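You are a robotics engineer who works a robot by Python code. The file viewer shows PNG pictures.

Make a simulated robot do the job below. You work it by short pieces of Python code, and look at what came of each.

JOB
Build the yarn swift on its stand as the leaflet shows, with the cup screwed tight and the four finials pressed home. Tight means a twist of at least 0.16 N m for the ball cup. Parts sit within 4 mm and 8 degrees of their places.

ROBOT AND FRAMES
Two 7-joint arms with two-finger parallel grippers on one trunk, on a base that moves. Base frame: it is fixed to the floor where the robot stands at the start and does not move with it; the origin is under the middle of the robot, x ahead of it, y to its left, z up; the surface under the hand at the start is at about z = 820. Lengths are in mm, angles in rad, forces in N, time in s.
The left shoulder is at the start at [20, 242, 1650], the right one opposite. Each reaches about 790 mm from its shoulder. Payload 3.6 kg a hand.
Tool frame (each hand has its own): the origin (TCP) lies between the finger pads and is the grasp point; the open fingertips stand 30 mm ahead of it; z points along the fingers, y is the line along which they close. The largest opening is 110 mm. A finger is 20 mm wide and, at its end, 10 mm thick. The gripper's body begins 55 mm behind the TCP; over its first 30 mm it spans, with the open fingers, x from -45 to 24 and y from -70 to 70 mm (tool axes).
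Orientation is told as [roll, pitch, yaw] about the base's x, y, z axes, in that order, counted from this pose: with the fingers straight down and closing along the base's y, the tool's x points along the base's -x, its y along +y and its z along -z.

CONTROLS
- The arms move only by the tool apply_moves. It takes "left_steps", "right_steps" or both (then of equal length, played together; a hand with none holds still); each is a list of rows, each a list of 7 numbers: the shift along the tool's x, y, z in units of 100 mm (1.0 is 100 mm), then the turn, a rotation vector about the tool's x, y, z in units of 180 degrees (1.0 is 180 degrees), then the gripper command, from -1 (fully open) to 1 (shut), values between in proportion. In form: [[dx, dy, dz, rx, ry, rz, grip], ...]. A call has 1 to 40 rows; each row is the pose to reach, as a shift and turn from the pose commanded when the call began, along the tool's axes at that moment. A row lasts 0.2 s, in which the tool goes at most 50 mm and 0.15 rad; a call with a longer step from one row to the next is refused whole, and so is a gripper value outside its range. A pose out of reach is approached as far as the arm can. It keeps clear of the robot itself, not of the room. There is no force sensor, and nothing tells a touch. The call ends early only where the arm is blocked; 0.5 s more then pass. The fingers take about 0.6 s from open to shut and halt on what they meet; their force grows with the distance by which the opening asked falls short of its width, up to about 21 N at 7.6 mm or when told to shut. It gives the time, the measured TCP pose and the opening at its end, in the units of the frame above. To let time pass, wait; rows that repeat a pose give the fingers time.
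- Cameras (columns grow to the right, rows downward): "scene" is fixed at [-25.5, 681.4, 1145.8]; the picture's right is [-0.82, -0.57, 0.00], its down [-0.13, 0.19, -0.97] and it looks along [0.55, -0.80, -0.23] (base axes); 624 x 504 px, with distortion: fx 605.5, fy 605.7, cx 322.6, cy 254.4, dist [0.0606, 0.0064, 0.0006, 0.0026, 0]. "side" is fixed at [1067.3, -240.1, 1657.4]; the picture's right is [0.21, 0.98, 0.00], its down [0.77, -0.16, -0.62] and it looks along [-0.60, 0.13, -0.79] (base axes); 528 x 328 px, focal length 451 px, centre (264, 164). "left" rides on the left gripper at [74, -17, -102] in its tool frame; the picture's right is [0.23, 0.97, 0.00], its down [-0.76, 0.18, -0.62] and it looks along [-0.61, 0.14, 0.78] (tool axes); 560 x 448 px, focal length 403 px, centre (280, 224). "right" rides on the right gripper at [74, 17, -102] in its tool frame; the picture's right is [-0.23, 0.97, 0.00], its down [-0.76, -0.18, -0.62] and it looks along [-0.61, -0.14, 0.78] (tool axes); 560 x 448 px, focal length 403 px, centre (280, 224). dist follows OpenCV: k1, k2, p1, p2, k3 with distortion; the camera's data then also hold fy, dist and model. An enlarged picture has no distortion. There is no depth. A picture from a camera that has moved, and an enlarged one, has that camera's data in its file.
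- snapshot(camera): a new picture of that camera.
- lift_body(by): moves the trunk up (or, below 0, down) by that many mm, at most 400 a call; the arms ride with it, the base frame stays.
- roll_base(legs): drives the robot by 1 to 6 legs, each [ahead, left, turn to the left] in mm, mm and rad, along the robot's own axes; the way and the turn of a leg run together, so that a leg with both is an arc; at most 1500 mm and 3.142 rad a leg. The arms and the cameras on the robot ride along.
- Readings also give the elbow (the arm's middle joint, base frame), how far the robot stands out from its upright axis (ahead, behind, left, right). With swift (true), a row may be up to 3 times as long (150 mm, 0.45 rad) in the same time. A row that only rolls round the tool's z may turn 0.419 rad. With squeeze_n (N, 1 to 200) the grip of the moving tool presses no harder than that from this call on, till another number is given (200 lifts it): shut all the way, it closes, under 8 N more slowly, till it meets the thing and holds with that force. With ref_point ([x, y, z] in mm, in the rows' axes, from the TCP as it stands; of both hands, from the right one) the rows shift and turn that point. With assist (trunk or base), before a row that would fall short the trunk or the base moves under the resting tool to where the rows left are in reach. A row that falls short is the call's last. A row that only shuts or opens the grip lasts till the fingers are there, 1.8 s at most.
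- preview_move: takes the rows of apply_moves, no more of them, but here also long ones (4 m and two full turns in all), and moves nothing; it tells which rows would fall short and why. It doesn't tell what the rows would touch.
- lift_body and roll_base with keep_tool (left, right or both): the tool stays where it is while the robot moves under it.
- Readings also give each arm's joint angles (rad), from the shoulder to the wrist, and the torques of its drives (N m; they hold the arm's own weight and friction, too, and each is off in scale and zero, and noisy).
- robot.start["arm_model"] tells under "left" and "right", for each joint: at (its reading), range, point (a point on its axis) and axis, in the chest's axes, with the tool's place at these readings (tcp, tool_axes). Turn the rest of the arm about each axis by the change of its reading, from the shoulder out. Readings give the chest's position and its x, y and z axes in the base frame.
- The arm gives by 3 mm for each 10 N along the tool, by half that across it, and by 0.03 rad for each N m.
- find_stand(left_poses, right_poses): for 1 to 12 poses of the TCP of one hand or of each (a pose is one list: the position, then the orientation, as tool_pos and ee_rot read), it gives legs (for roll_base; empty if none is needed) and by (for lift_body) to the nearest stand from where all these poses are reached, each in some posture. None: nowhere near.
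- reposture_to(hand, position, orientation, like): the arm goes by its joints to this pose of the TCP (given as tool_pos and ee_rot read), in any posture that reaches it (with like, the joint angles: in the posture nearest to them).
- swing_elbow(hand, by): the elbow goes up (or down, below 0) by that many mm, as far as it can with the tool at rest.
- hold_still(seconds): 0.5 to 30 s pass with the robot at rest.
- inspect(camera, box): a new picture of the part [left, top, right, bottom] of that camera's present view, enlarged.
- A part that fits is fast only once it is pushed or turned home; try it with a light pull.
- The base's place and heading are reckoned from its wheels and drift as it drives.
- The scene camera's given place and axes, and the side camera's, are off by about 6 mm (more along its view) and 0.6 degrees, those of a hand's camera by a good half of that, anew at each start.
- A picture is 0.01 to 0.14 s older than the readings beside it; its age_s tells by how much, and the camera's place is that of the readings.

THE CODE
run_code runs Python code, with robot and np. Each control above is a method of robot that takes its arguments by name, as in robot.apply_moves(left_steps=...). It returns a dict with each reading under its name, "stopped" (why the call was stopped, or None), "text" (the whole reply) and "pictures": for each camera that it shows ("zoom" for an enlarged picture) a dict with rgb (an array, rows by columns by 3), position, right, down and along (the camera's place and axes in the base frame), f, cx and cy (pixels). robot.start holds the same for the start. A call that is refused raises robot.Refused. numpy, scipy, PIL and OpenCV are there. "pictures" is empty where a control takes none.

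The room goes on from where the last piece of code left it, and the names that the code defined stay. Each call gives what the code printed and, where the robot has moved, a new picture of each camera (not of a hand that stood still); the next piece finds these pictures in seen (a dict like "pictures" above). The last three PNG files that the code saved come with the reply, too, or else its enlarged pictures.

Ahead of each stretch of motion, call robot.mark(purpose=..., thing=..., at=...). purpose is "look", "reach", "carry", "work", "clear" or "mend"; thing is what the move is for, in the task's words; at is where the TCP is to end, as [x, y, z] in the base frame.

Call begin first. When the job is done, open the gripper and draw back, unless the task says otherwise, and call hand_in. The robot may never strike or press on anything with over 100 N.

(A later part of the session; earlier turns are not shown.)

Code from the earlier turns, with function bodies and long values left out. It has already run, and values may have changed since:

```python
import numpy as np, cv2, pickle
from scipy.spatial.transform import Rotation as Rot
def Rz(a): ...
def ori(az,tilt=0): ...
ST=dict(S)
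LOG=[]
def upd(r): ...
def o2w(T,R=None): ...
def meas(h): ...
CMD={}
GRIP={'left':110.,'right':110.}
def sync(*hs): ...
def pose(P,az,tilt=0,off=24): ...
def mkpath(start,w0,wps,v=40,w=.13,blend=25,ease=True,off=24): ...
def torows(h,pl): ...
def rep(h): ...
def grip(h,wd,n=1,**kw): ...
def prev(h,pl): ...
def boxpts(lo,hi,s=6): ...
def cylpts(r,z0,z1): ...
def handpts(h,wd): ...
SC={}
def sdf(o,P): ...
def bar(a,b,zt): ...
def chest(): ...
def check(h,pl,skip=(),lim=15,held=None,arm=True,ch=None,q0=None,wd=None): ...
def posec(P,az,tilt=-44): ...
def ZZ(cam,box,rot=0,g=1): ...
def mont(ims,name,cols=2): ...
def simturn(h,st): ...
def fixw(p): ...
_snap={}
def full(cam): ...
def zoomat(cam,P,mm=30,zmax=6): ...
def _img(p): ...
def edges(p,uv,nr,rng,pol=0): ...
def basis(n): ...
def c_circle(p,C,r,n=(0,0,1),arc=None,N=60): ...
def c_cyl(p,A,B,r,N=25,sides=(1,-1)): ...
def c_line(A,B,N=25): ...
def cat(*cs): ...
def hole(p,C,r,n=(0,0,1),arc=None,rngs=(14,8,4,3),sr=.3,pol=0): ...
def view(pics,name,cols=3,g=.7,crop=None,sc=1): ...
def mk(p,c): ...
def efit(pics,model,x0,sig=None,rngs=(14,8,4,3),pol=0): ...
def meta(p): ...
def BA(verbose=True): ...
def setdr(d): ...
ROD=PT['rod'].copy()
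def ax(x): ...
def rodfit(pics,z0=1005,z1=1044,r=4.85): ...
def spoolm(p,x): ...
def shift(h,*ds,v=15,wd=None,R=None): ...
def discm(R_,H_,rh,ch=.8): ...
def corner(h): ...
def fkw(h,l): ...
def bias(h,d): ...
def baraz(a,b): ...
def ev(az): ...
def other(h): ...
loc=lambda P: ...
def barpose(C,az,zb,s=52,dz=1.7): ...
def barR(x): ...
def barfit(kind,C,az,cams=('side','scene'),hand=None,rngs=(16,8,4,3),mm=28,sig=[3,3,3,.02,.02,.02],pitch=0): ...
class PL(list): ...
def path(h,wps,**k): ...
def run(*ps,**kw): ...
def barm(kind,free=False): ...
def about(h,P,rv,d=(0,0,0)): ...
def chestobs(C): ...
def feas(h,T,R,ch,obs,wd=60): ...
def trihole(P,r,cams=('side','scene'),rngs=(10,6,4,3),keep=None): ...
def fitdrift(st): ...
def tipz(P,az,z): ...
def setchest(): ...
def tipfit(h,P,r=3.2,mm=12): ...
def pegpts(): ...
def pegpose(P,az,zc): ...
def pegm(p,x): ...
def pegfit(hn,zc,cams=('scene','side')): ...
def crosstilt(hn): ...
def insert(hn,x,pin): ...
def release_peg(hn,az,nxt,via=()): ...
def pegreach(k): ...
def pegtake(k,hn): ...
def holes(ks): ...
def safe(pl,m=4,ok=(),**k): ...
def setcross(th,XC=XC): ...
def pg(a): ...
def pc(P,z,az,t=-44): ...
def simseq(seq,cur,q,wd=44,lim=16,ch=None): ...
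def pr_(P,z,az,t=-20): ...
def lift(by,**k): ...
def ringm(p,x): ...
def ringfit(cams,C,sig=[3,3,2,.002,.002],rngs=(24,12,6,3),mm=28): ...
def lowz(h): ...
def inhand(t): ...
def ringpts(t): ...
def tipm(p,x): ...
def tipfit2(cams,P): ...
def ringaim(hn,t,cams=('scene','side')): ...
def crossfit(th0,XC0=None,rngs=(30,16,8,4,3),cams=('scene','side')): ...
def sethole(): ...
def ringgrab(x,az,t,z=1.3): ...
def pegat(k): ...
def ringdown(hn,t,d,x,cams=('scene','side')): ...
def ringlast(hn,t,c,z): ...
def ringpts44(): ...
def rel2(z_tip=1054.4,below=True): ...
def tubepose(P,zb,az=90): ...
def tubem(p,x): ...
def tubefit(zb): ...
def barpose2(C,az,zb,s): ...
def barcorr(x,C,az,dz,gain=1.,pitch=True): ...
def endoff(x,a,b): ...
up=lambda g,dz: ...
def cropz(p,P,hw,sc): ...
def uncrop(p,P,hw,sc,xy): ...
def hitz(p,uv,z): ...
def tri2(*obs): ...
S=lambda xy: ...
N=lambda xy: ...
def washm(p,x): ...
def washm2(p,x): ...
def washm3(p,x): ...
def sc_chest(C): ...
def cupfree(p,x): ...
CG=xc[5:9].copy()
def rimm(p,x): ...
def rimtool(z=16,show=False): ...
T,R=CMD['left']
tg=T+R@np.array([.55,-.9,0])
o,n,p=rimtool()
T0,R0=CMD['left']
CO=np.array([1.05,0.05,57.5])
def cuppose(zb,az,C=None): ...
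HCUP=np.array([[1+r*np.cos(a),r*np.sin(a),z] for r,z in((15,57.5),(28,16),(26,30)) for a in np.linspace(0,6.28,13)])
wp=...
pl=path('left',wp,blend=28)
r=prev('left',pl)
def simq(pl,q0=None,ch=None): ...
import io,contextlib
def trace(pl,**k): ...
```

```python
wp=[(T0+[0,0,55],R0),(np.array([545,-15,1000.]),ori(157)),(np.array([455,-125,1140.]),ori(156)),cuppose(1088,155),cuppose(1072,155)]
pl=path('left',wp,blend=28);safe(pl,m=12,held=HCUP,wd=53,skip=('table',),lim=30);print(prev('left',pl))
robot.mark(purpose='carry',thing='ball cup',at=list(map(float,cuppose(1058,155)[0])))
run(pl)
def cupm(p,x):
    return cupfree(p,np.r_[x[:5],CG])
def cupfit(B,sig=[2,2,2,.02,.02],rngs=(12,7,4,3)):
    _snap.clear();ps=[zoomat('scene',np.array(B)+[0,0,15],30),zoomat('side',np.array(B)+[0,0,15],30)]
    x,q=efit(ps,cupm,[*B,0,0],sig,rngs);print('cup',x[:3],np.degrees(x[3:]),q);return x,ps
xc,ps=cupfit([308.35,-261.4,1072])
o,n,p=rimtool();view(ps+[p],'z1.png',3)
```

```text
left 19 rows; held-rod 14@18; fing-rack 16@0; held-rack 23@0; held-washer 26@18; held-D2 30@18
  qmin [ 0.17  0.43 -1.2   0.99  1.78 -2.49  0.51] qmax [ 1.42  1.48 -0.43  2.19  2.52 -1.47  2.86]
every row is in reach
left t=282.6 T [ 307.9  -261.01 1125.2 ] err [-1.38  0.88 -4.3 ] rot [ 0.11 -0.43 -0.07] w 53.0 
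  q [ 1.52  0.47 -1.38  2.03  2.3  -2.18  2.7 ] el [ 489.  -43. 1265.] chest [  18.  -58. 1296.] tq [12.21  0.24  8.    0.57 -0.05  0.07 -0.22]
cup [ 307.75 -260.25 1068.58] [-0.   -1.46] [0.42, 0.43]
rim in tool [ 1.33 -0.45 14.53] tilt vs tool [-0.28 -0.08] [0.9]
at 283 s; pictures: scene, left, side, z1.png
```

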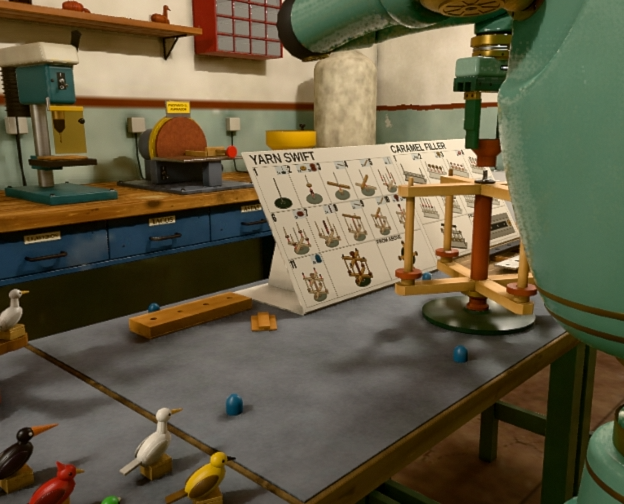

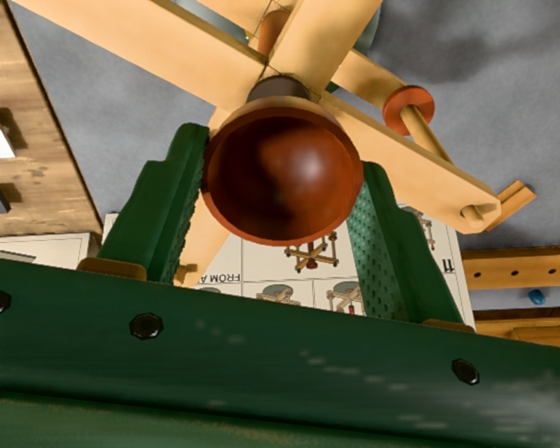

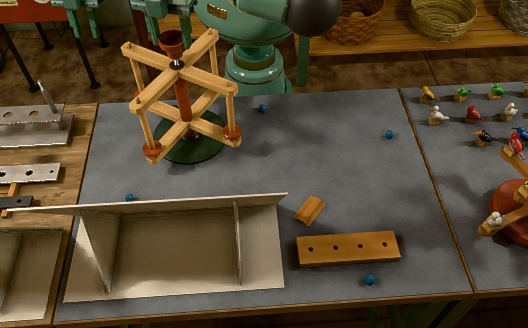

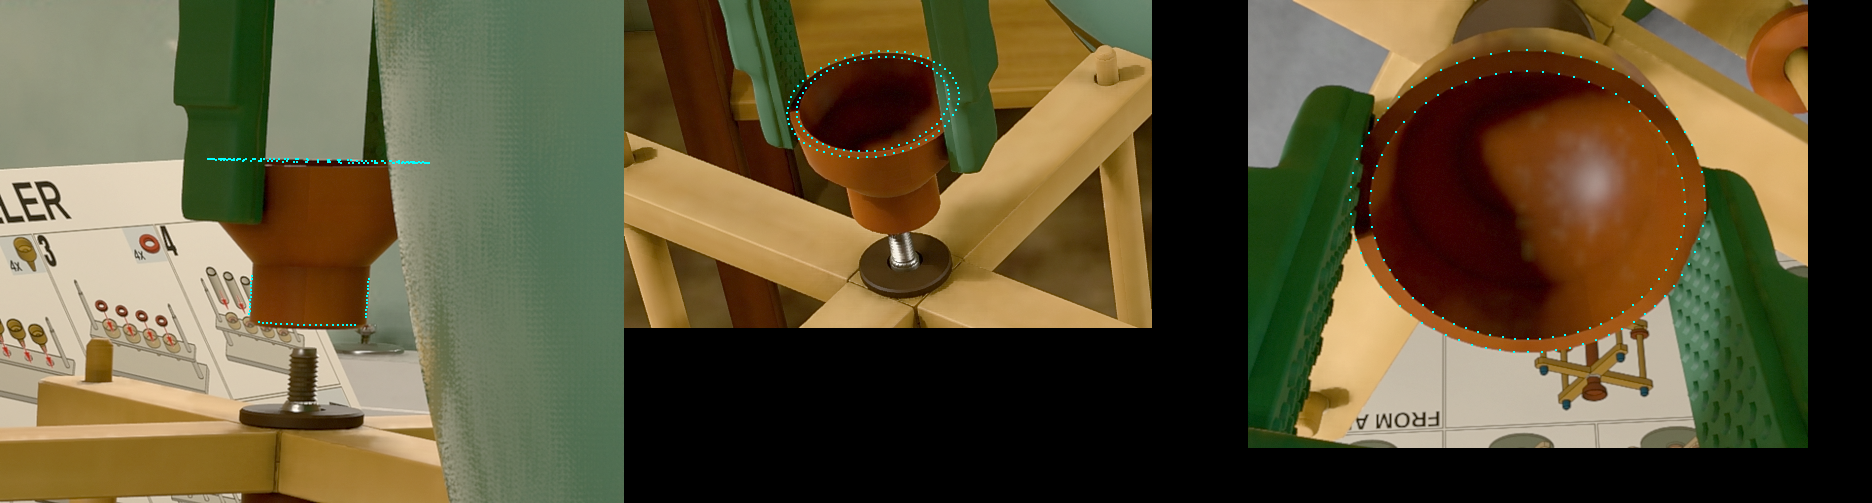

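```python
def cupm(p,x):
    B=x[:3];n=ax(x);H,ro,ri,rn=CG;low=(p['position'][2]-x[2])/np.linalg.norm(p['position']-x[:3])<.3
    if low: return cat(c_cyl(p,B+n*2,B+n*13,rn,14),c_circle(p,B+n*.2,rn-.3,n,(-55,55),20))
    return cat(c_circle(p,B+n*H,ro,n,(-60,60),30),c_circle(p,B+n*H,ri,n,(-60,60),30),c_circle(p,B+n*H,ro,n,(130,230),24),c_circle(p,B+n*.2,rn-.1,n,(-70,70),30),c_cyl(p,B+n*1,B+n*6,rn,6))
xc,ps=cupfit([307.8,-260.5,1067.6],sig=[2,2,2,.01,.01],rngs=(7,4,3))
view(ps,'z1.png',2)
pr=[zoomat('scene',[*ROD[:2],1055],10),zoomat('side',[*ROD[:2],1055],10)]
xr,q=efit(pr,lambda p,x:c_cyl(p,[x[0],x[1],1049],[x[0],x[1],1058],x[2],16),[308.4,-261.4,3.7],[1,1,.3],(5,3,3));print(xr,q)
r=robot.snapshot(camera='side');print(r['left_tool_pos'] if 'left_tool_pos' in r else r.keys(),ST['left_tool_pos'])
print(ST['text'])
```

```text
cup [ 307.74 -260.44 1068.16] [-0.18 -0.03] [0.98, 0.9]
[ 308.64 -261.46    3.4 ] [1.0, 0.94]
dict_keys(['stopped', 'text', 'taken', 'pictures']) [303.9, -267.2, 1125.2]
clock: 0.0
left_tool_pos: [405.9, 68.6, 1126.6]
left_ee_rot: [0.001, 0.0, 0.0]
left_grip_width: 110.2
left_joint angles: [0.337, -0.136, -0.412, 1.129, 0.578, -1.801, 0.995]
left_joint torques: [9.84, -3.97, 1.01, 6.09, 0.03, -0.05, -0.17]
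left_elbow: [146.0, 189.8, 1367.8]
right_tool_pos: [327.8, -249.4, 1091.0]
right_ee_rot: [0.001, -0.001, 0.0]
right_grip_width: 110.0
right_joint angles: [-0.016, 0.087, -0.079, 1.492, 0.637, -1.775, 0.621]
right_joint torques: [6.23, 1.06, 1.21, 3.23, -0.02, 0.02, 0.07]
right_elbow: [44.0, -268.1, 1337.6]
trunk travel left (down, up): [-763.0, 0.0]
robot x, y, heading: [-0.7, 0.1, 0.001]
stands out: [464.0, 270.0, 302.0, 319.0]
chest position: [-1.2, -0.3, 1650.2]
chest axes: [[1.0, 0.0, 0.0007], [0.0, 1.0, 0.0001], [-0.0007, -0.0001, 1.0]]
at 283 s; pictures: z1.png
```

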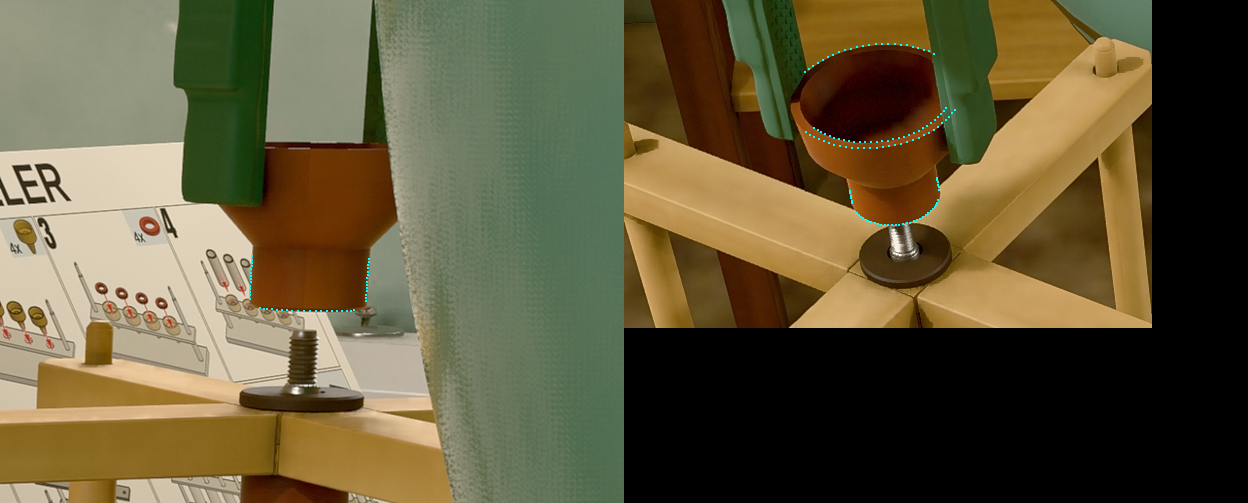

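```python
RT=np.array([308.55,-261.45])
dl=np.r_[(RT-xc[:2])*.85,0]
run(shift('left',dl+[0,0,-1],dl+[0,0,-4.5],v=3))
xc,ps=cupfit([*RT,1064],sig=[2,2,3,.01,.01],rngs=(12,7,4,3))
view(ps,'z1.png',2)
```

```text
left t=283.4 T [ 307.85 -263.51 1120.6 ] err [-2.12 -0.77 -4.4 ] rot [ 0.16 -0.33 -0.07] w 53.0 
  q [ 1.51  0.47 -1.38  2.02  2.29 -2.18  2.69] el [ 490.  -42. 1262.] chest [  18.  -59. 1296.] tq [12.29 -0.4   7.67  0.31 -0.04  0.02 -0.18]
cup [ 308.79 -262.35 1064.2 ] [-0.13 -0.1 ] [0.96, 0.92]
at 283 s; pictures: scene, left, side, z1.png
```

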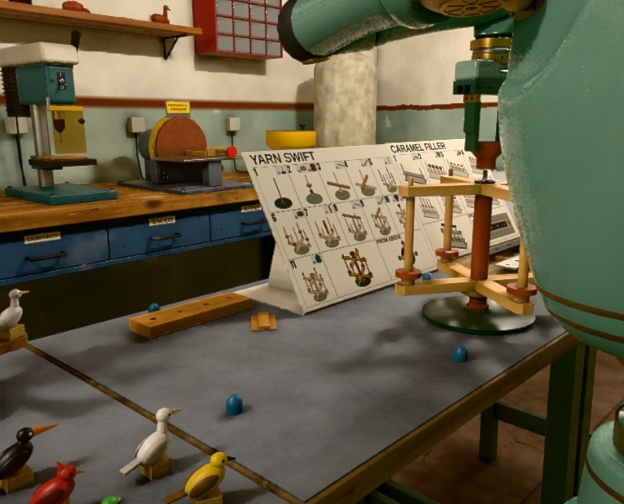

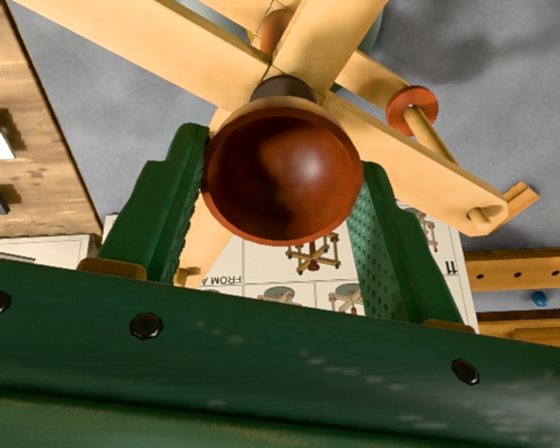

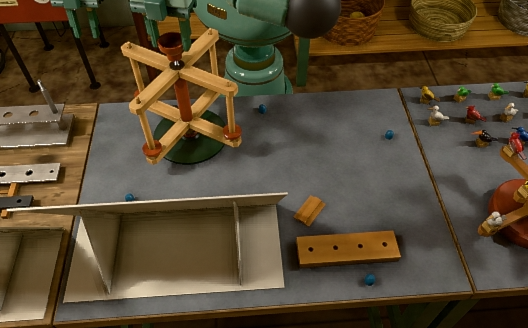

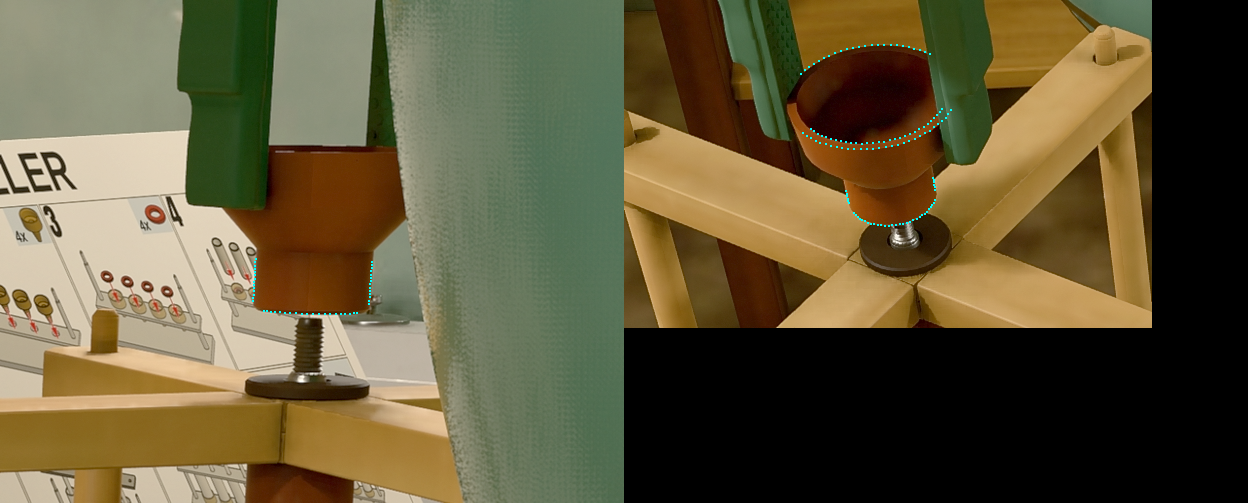

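```python
dl=np.r_[(RT-xc[:2])*.75,0]
T,R=CMD['left']
run(left=[(T+dl+[0,0,-.5],R,0),(T+dl+[0,0,-1.8],R,0),(T+dl+[0,0,-3.6],R,0),(T+dl+[0,0,-5.5],R,0)])
xc,ps=cupfit([*RT,1059.5],sig=[2,2,3,.02,.02],rngs=(12,7,4,3))
o,n,p=rimtool();view(ps+[p],'z1.png',3)
```

```text
left t=284.8 T [ 308.8  -261.09 1116.4 ] err [-0.99  0.98 -3.1 ] rot [ 0.11 -0.43 -0.07] w 53.1 
  q [ 1.48  0.47 -1.36  2.03  2.28 -2.2   2.71] el [ 491.  -42. 1257.] chest [  18.  -60. 1296.] tq [12.35 -0.3   7.77  0.66 -0.02  0.03 -0.17]
cup [ 308.48 -260.74 1059.33] [ 0.56 -0.21] [0.92, 0.93]
rim in tool [ 0.98 -0.37 15.06] tilt vs tool [-0.94  0.07] [0.91]
at 285 s; pictures: scene, left, side, z1.png
```

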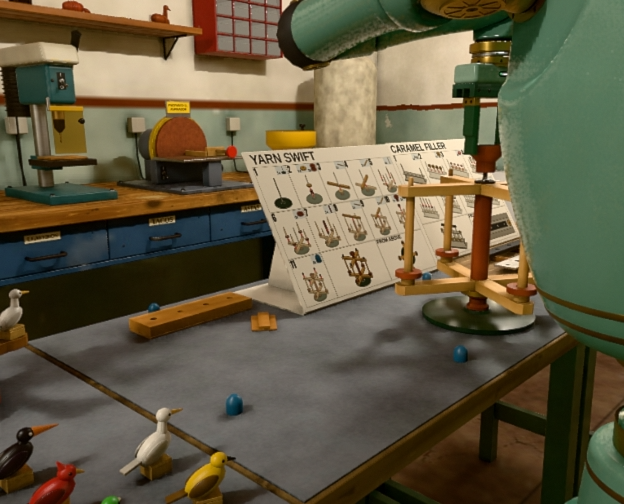

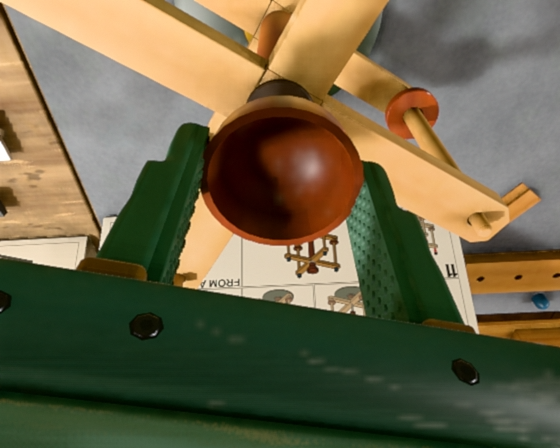

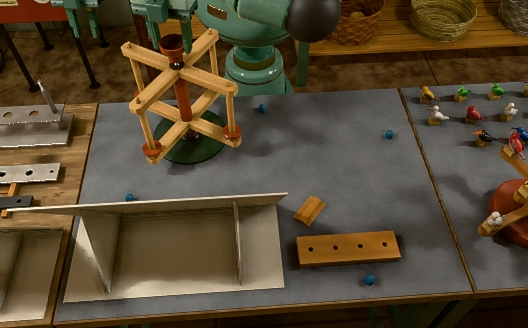

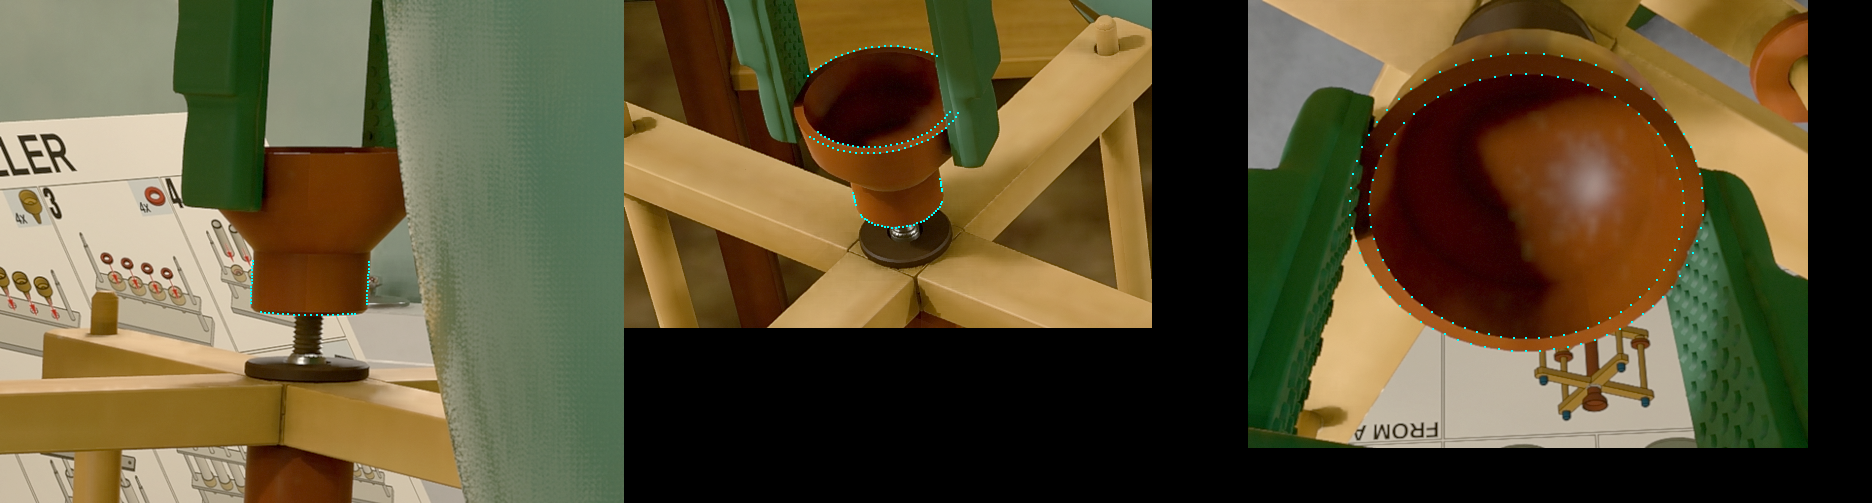

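```python
T,R=CMD['left'];dl=np.array([-.1,-.35,0])
run(left=[(T+dl+[0,0,-1],R,0),(T+dl+[0,0,-2],R,0),(T+dl+[0,0,-3],R,0)])
xc,ps=cupfit([*RT,1057.5],sig=[2,2,3,.02,.02],rngs=(12,7,4,3))
o,n,p=rimtool();view(ps+[p],'z1.png',3)
```

```text
left t=286.4 T [ 309.02 -262.19 1113.9 ] err [-0.67  0.24 -2.6 ] rot [ 0.19 -0.41 -0.13] w 53.1 
  q [ 1.48  0.47 -1.36  2.03  2.27 -2.2   2.7 ] el [ 491.  -44. 1253.] chest [  18.  -60. 1296.] tq [12.76  0.32  7.61  0.92  0.03  0.05 -0.16]
cup [ 308.31 -261.56 1056.61] [ 1.17 -0.27] [0.92, 0.92]
rim in tool [ 0.56 -0.43 14.71] tilt vs tool [-1.43  0.22] [0.88]
at 286 s; pictures: scene, side, z1.png
```

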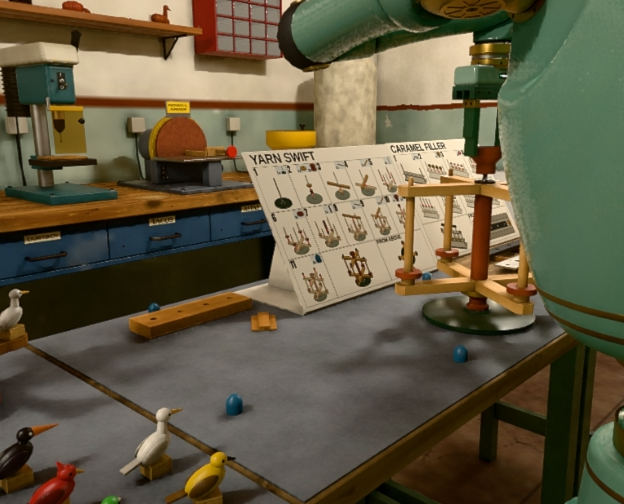

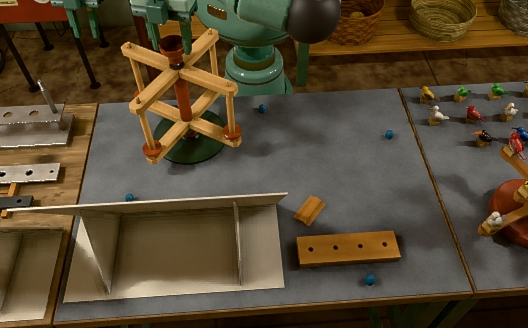

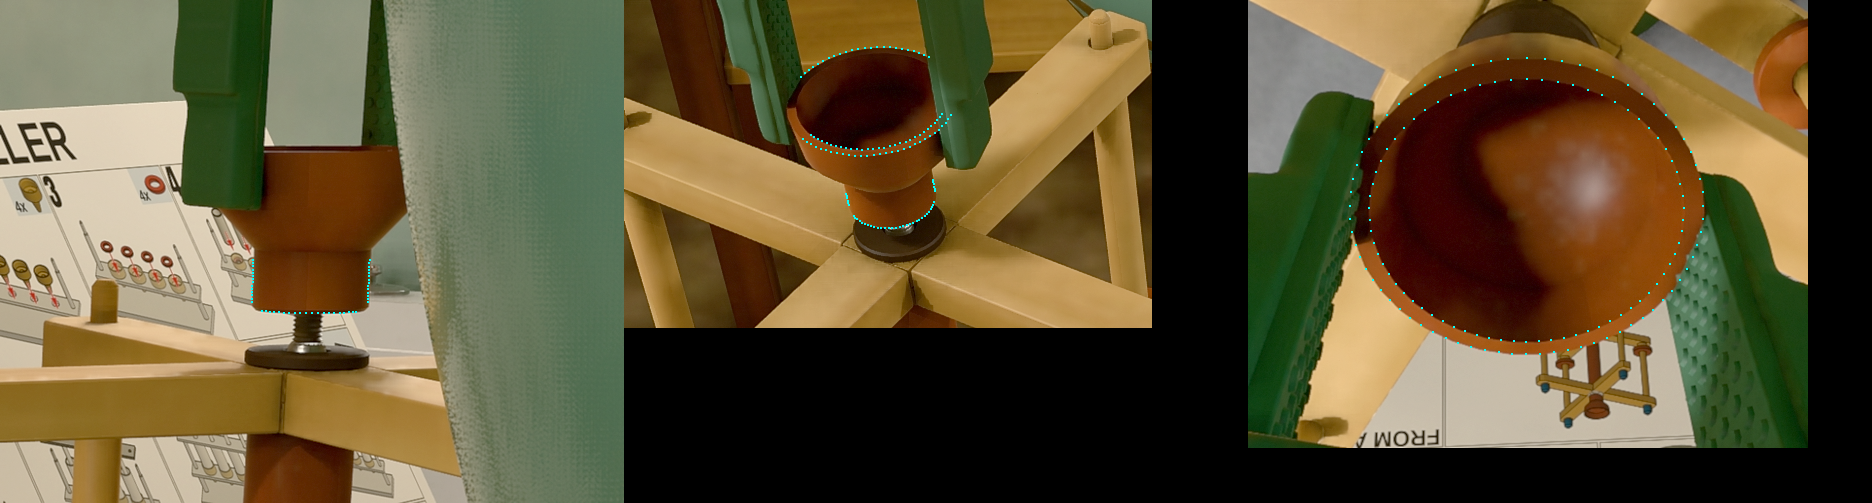

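```python
T,R=CMD['left'];dl=np.array([-.7,.25,0])
run(left=[(T+dl+[0,0,-1],R,0),(T+dl+[0,0,-2],R,0),(T+dl+[0,0,-3.2],R,0)])
xc,ps=cupfit([*RT,1054.5],sig=[2,2,3,.02,.02],rngs=(12,7,4,3))
o,n,p=rimtool();view(ps+[p],'z1.png',3)
```

```text
left t=287.3 T [ 308.91 -261.59 1112.2 ] err [-0.08  0.58 -1.1 ] rot [ 0.24 -0.3  -0.13] w 52.8 
  q [ 1.47  0.47 -1.36  2.03  2.26 -2.19  2.7 ] el [ 492.  -45. 1252.] chest [  18.  -60. 1296.] tq [12.13  0.38  7.92  0.65 -0.24 -0.01 -0.19]
cup [ 308.43 -261.17 1053.33] [0.13 0.05] [0.92, 0.94]
rim in tool [ 0.93 -0.59 17.15] tilt vs tool [-0.32  0.17] [0.87]
at 287 s; pictures: scene, left, side, z1.png
```

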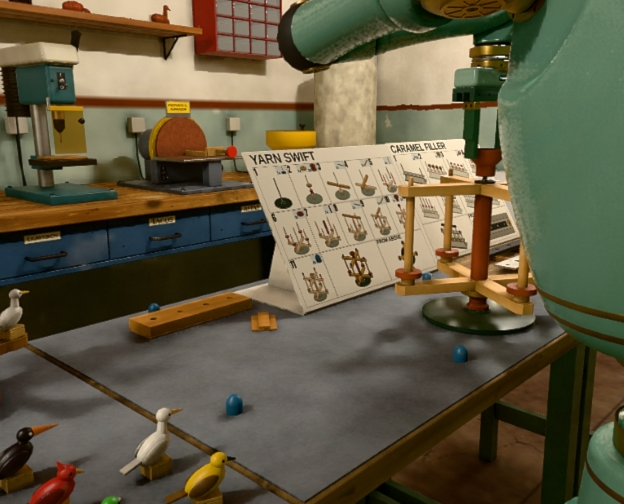

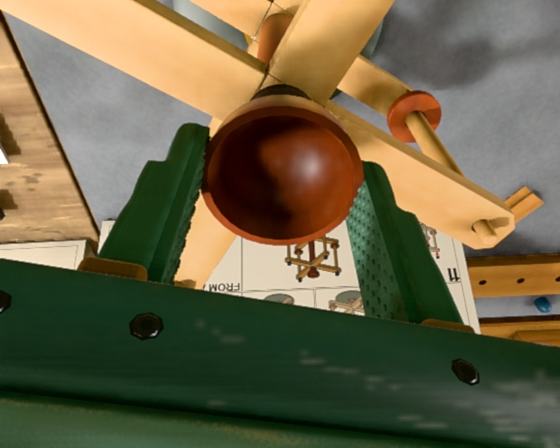

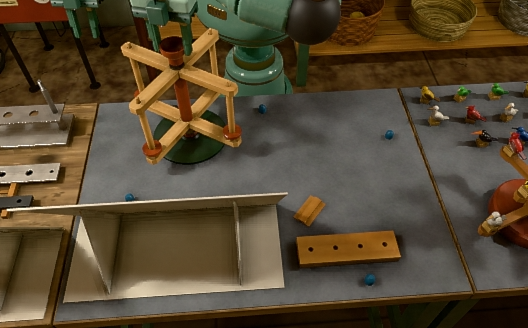

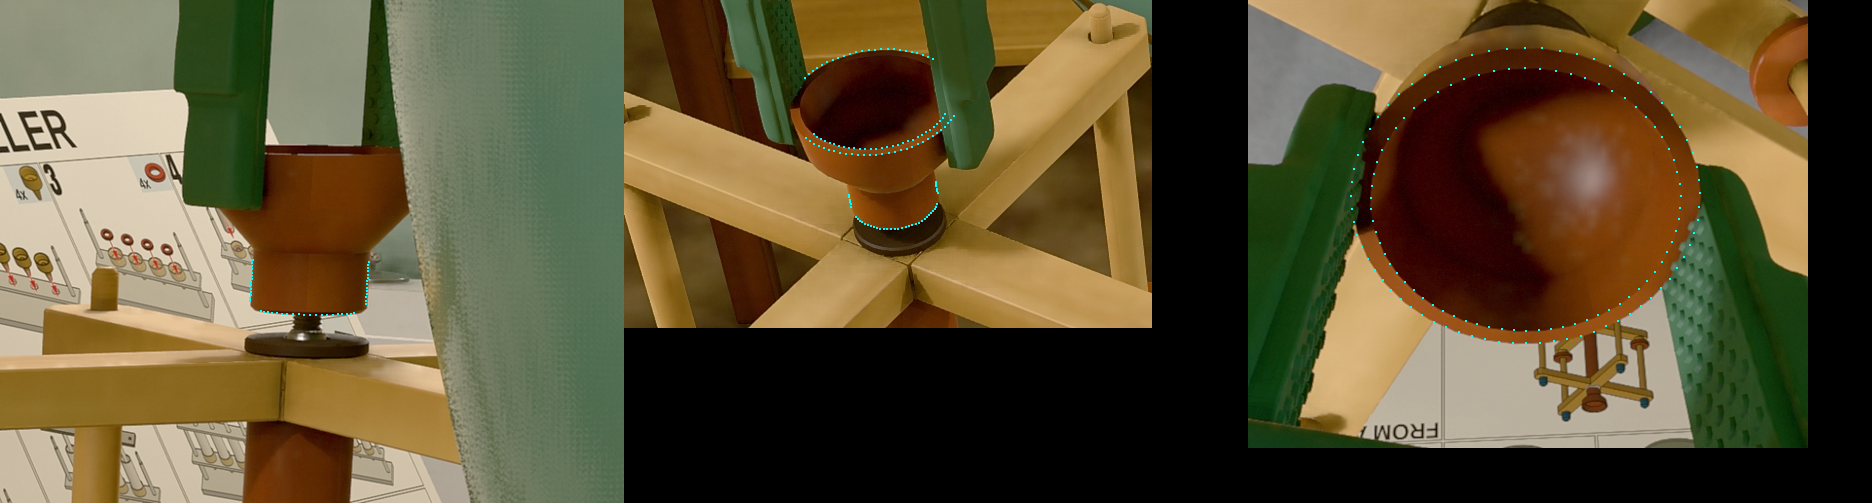

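```python
AXO=np.array([1.0,0,0])
def screwrows(deg,dz,step=.145,wd=0,h='left'):
    T,R=CMD[h];P=T+R@AXO;n=int(np.ceil(abs(np.radians(deg))/step));rows=[]
    for i in range(1,n+1):
        Q=Rot.from_rotvec([0,0,np.radians(deg)*i/n]).as_matrix();rows.append((P+Q@(T-P)+[0,0,dz*i/n],Q@R,wd))
    return rows
def basefit():
    ps=[zoomat('scene',[*ROD[:2],828],100),zoomat('side',[*ROD[:2],828],100)];return ps
b0=basefit()
rows=screwrows(-330,-3)
pl=PL(rows);pl.h='left';check('left',pl,wd=56,skip=('table',),lim=25);print(prev('left',pl))
robot.mark(purpose='work',thing='ball cup',at=list(map(float,CMD['left'][0]+[0,0,-6])))
run(left=screwrows(-90,-1.5),squeeze_n=8)
xc,ps=cupfit([*RT,1052.5],sig=[2,2,3,.02,.02],rngs=(12,7,4,3))
o,n,p=rimtool();view(ps+[p],'z1.png',3)
```

```text
left 40 rows; 
  qmin [ 1.17  0.37 -1.34  2.03  2.27 -2.84 -2.61] qmax [ 1.45  0.47 -1.04  2.04  2.59 -2.22  2.57]
left hand would fall short: row 22, 23, 24, 25, 26, 27, 28, 29, 30, 31, 32, 33 (row 22: joint 3, 7 at its end (1 is at the shoulder); short by 2.0 mm and 1.693 rad; another posture of the arm reaches the last pose; with assist the robot looks for a place from which the rows are in reach)
left t=289.8 T [ 307.32 -262.02 1110.  ] err [-0.34  0.64 -1.8 ] rot [ 0.    0.   -0.08] w 52.8 
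  q [ 1.34  0.44 -1.22  2.03  2.33 -2.41  1.26] el [ 481.  -45. 1216.] chest [  18.  -60. 1293.] tq [10.42  0.31  6.11  1.26  0.23 -0.18 -0.2 ]
cup [ 308.39 -261.19 1052.96] [0.11 0.12] [0.94, 0.76]
rim in tool [ 0.75  1.5  15.15] tilt vs tool [ 0.24 -0.28] [0.85]
at 290 s; pictures: scene, left, side, z1.png
```

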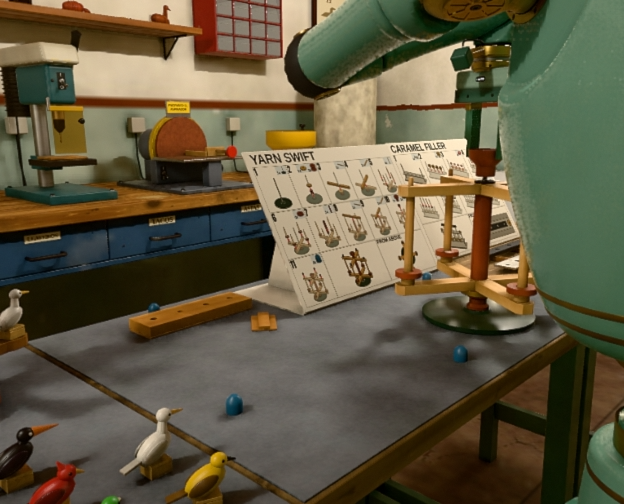

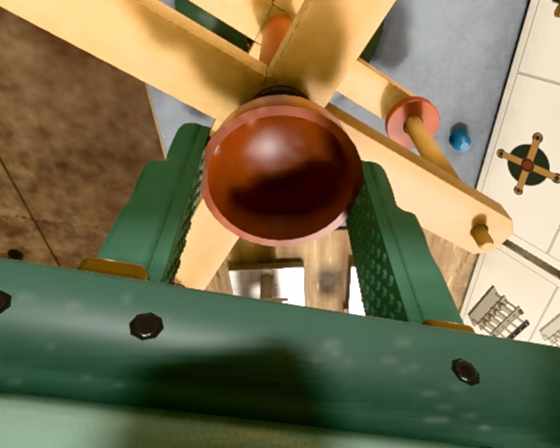

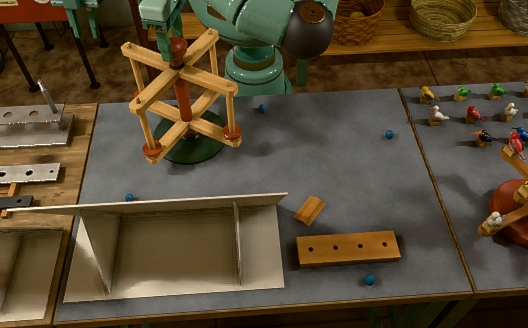

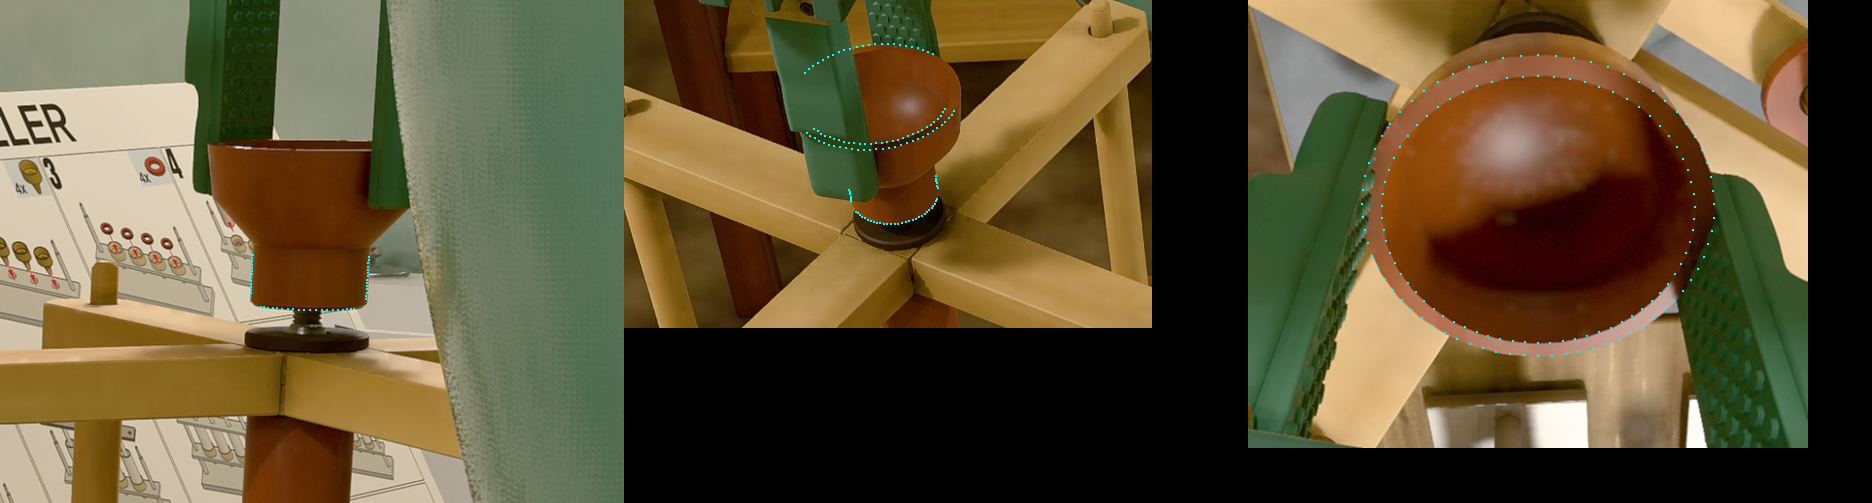

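```python
print({k:v for k,v in ST.items() if 'allow' in k})
print(LOG[-1] if len(LOG) else None)
for deg in(-100,-150,-200,-235):
    pl=PL(screwrows(deg,-.5));pl.h='left';print(deg,prev('left',pl))
def rollrows(deg,g,step=.41):
    n=int(np.ceil(abs(np.radians(deg))/step));return [[0,0,0,0,0,-deg*i/n/180,g] for i in range(1,n+1)]
for deg in(-100,-150,-200,-235,90,98):
    r=robot.preview_move(left_steps=rollrows(deg,1));print('roll',deg,r['text'][:400])
```

```text
{"left joints allow a turn about the tool's z of": [4.538, -2.967], "right joints allow a turn about the tool's z of": [1.92, -4.189]}
{'stopped': None, 'clock': 289.8, 'left_tool_pos': [303.3, -268.2, 1110.0], 'left_ee_rot': [0.0, 0.0, -2.029], 'left_grip_width': 52.8, 'left_joint angles': [1.339, 0.436, -1.22, 2.033, 2.334, -2.41, 1.26], 'left_joint torques': [10.42, 0.31, 6.11, 1.26, 0.23, -0.18, -0.2], 'left_elbow': [481.8, -54.6, 1216.5], 'right_tool_pos': [30.3, -472.2, 988.4], 'right_ee_rot': [0.005, -0.17, -0.291], 'right_grip_width': 34.3, 'right_joint angles': [0.806, 1.178, -1.093, 2.306, 1.571, -1.665, 1.012], 'right_joint torques': [7.74, 6.2, 6.15, 0.86, -0.09, 0.11, 0.07], 'right_elbow': [-286.7, -498.6, 1197.1], "left joints allow a turn about the tool's z of": [4.538, -2.967], 'trunk travel left (down, up)': [-408.0, 355.0], 'robot x, y, heading': [-1.2, -37.6, -0.846], 'stands out': [432.0, 321.0, 414.0, 590.0], 'chest position': [17.7, -59.6, 1292.8], 'chest axes': [[0.6609, -0.7474, -0.0687], [0.7492, 0.6624, 0.0006], [0.0451, -0.0519, 0.9976]]}
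-100 every row is in reach
-150 every row is in reach
-200 left hand would fall short: row 23 (row 23: joint 3, 7 at its end (1 is at the shoulder); short by 1.0 mm and 0.07 rad; another posture of the arm reaches the last pose; with assist the robot looks for a place from which the rows are in reach)
-235 every row is in reach
roll -100 every row is in reach
roll -150 every row is in reach
roll -200 every row is in reach
roll -235 every row is in reach
roll 90 every row is in reach
roll 98 every row is in reach
at 290 s; pictures: scene, side
```

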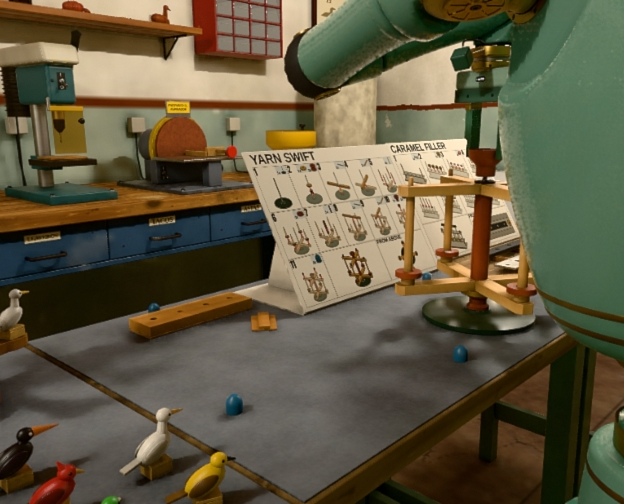

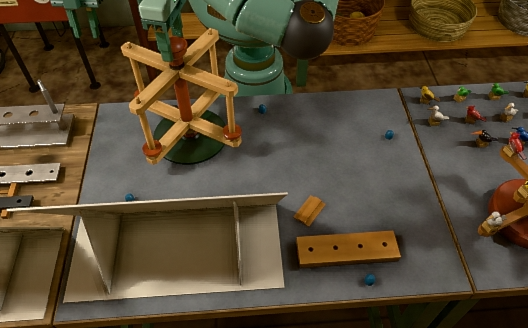

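```python
def g_of(wd): return 1-2*wd/110
def rollrows(deg,wd,ecc=(0,0),dz=0,step=.41):
    "deg>0 = clockwise from above"
    n=int(np.ceil(abs(np.radians(deg))/step));e=np.array([*ecc,0.]);rows=[]
    for i in range(1,n+1):
        f=i/n;Q=Rot.from_rotvec([0,0,np.radians(deg)*f]).as_matrix();s=(e-Q@e+[0,0,dz*f])/100
        rows.append([*map(float,s),0,0,deg*f/180,g_of(wd)])
    return rows
def rawrun(rows,h='left',**k):
    r=upd(robot.apply_moves(**{h+'_steps':rows},**k));T,R=CMD[h];l=np.array(rows[-1])
    CMD[h]=(T+R@l[:3]*100,R@Rot.from_rotvec(l[3:6]*np.pi).as_matrix());GRIP[h]=(1-l[6])*55
    if r.get('stopped') or 'reach' in r['text'] or 'short' in r['text']: print(r['text'])
    rep(h);return r
print(torows(CMD['left'],[(*CMD['left'],40)]) if False else '')
rows=rollrows(250,0,ecc=(1.0,0),dz=.6,step=.146)
print(robot.preview_move(left_steps=rows)['text'][:300])
rawrun(rows)
xc,ps=cupfit([*RT,1052],sig=[2,2,3,.02,.02],rngs=(12,7,4,3))
o,n,p=rimtool();view(ps+[p],'z1.png',3)
```

```text
every row is in reach
left t=296.1 T [ 309.32 -261.98 1109.8 ] err [ 0.24 -0.14 -1.4 ] rot [ 0.13 -0.53 -0.02] w 52.7 
  q [ 1.23  0.39 -1.1   2.04  2.46 -2.67 -2.92] el [ 469.  -47. 1186.] chest [  18.  -59. 1296.] tq [11.19 -0.77  6.79  1.98  0.42  0.21 -0.19]
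cup [ 308.38 -261.18 1052.11] [-0.01  0.17] [0.92, 1.0]
rim in tool [ 2.07 -0.28 14.08] tilt vs tool [-0.54  0.21] [0.89]
at 296 s; pictures: scene, left, side, z1.png
```

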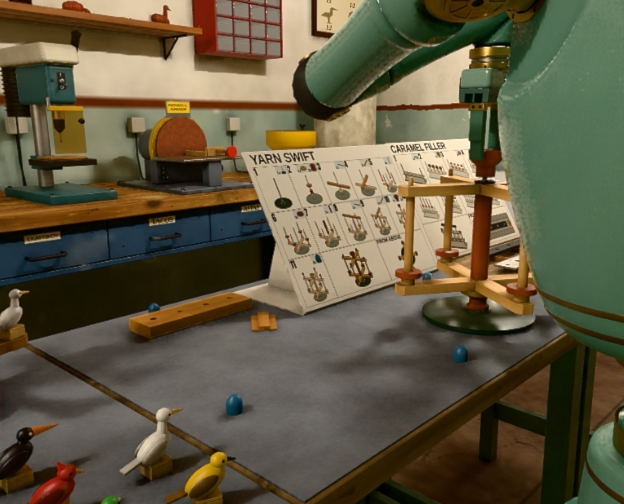

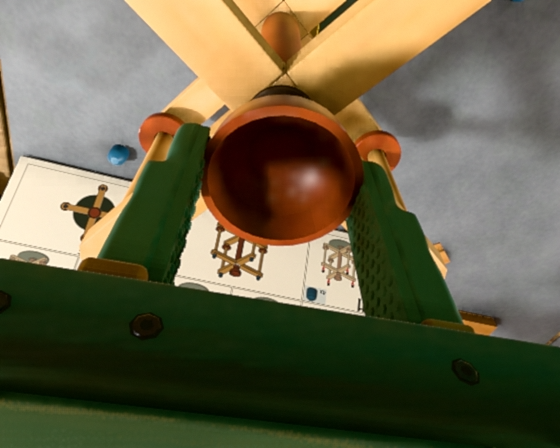

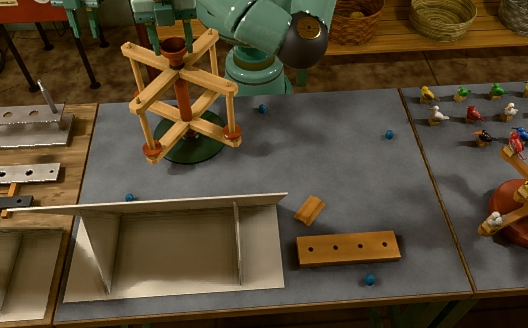

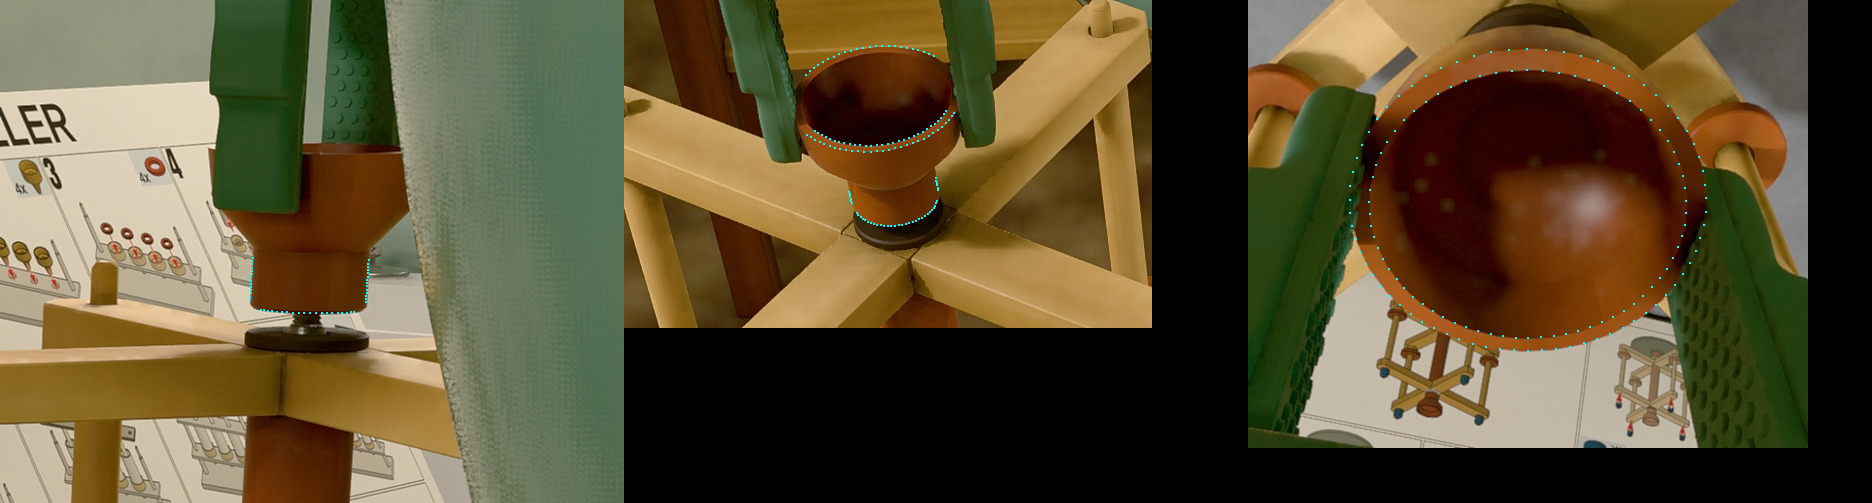

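```python
def backrows(deg,wd,sh=(0,0,0)):
    s=list(np.array(sh,float)/100);rows=[[0,0,0,0,0,0,g_of(wd)]]
    if np.any(sh): rows.append([*s,0,0,0,g_of(wd)])
    return rows+[[*s,*r[3:]] for r in rollrows(-deg,wd)]
T,R=CMD['left']
rows=backrows(345,66,np.array([-1.0,.3,0])@R)
print(robot.preview_move(left_steps=rows)['text'][:300])
rawrun(rows)
def rimtool(z=15):
    "rim centre in tool axes, from the hand camera's own place"
    _snap.clear();T,R=meas('left');P=T+R@[0,0,z];p=zoomat('left',P,36)
    xr,q=efit([p],rimm,[*P,0,0],[3,3,3,.01,.01],(14,8,4,3));Tc=p['position']-R@CAMT;o=(xr[:3]-Tc)@R
    print('rim in tool',o,q);return o,p
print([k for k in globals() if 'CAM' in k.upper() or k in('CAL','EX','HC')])
xc,ps=cupfit([*RT,1052],sig=[2,2,3,.02,.02],rngs=(12,7,4,3))
T,R=meas('left');cs=[]
for i in range(3):
    _snap.clear();p=zoomat('left',T+R@[0,0,15],36);cs.append((p['position']-T)@R);print(cs[-1])
xr,q=efit([p],rimm,[*(T+R@[0,0,15]),0,0],[3,3,3,.01,.01],(14,8,4,3));print((xr[:3]-T)@R,q)
view(ps+[p],'z1.png',3)
```

```text
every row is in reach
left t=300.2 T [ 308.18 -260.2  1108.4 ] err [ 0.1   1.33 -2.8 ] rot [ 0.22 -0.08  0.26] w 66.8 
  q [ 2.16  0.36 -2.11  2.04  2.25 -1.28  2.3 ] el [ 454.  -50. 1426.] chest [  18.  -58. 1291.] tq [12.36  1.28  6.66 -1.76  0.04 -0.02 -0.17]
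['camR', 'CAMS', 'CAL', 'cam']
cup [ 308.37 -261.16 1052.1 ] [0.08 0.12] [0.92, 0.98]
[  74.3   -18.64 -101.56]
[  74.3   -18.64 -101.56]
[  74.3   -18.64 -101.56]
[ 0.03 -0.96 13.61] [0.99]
at 300 s; pictures: scene, left, side, z1.png
```

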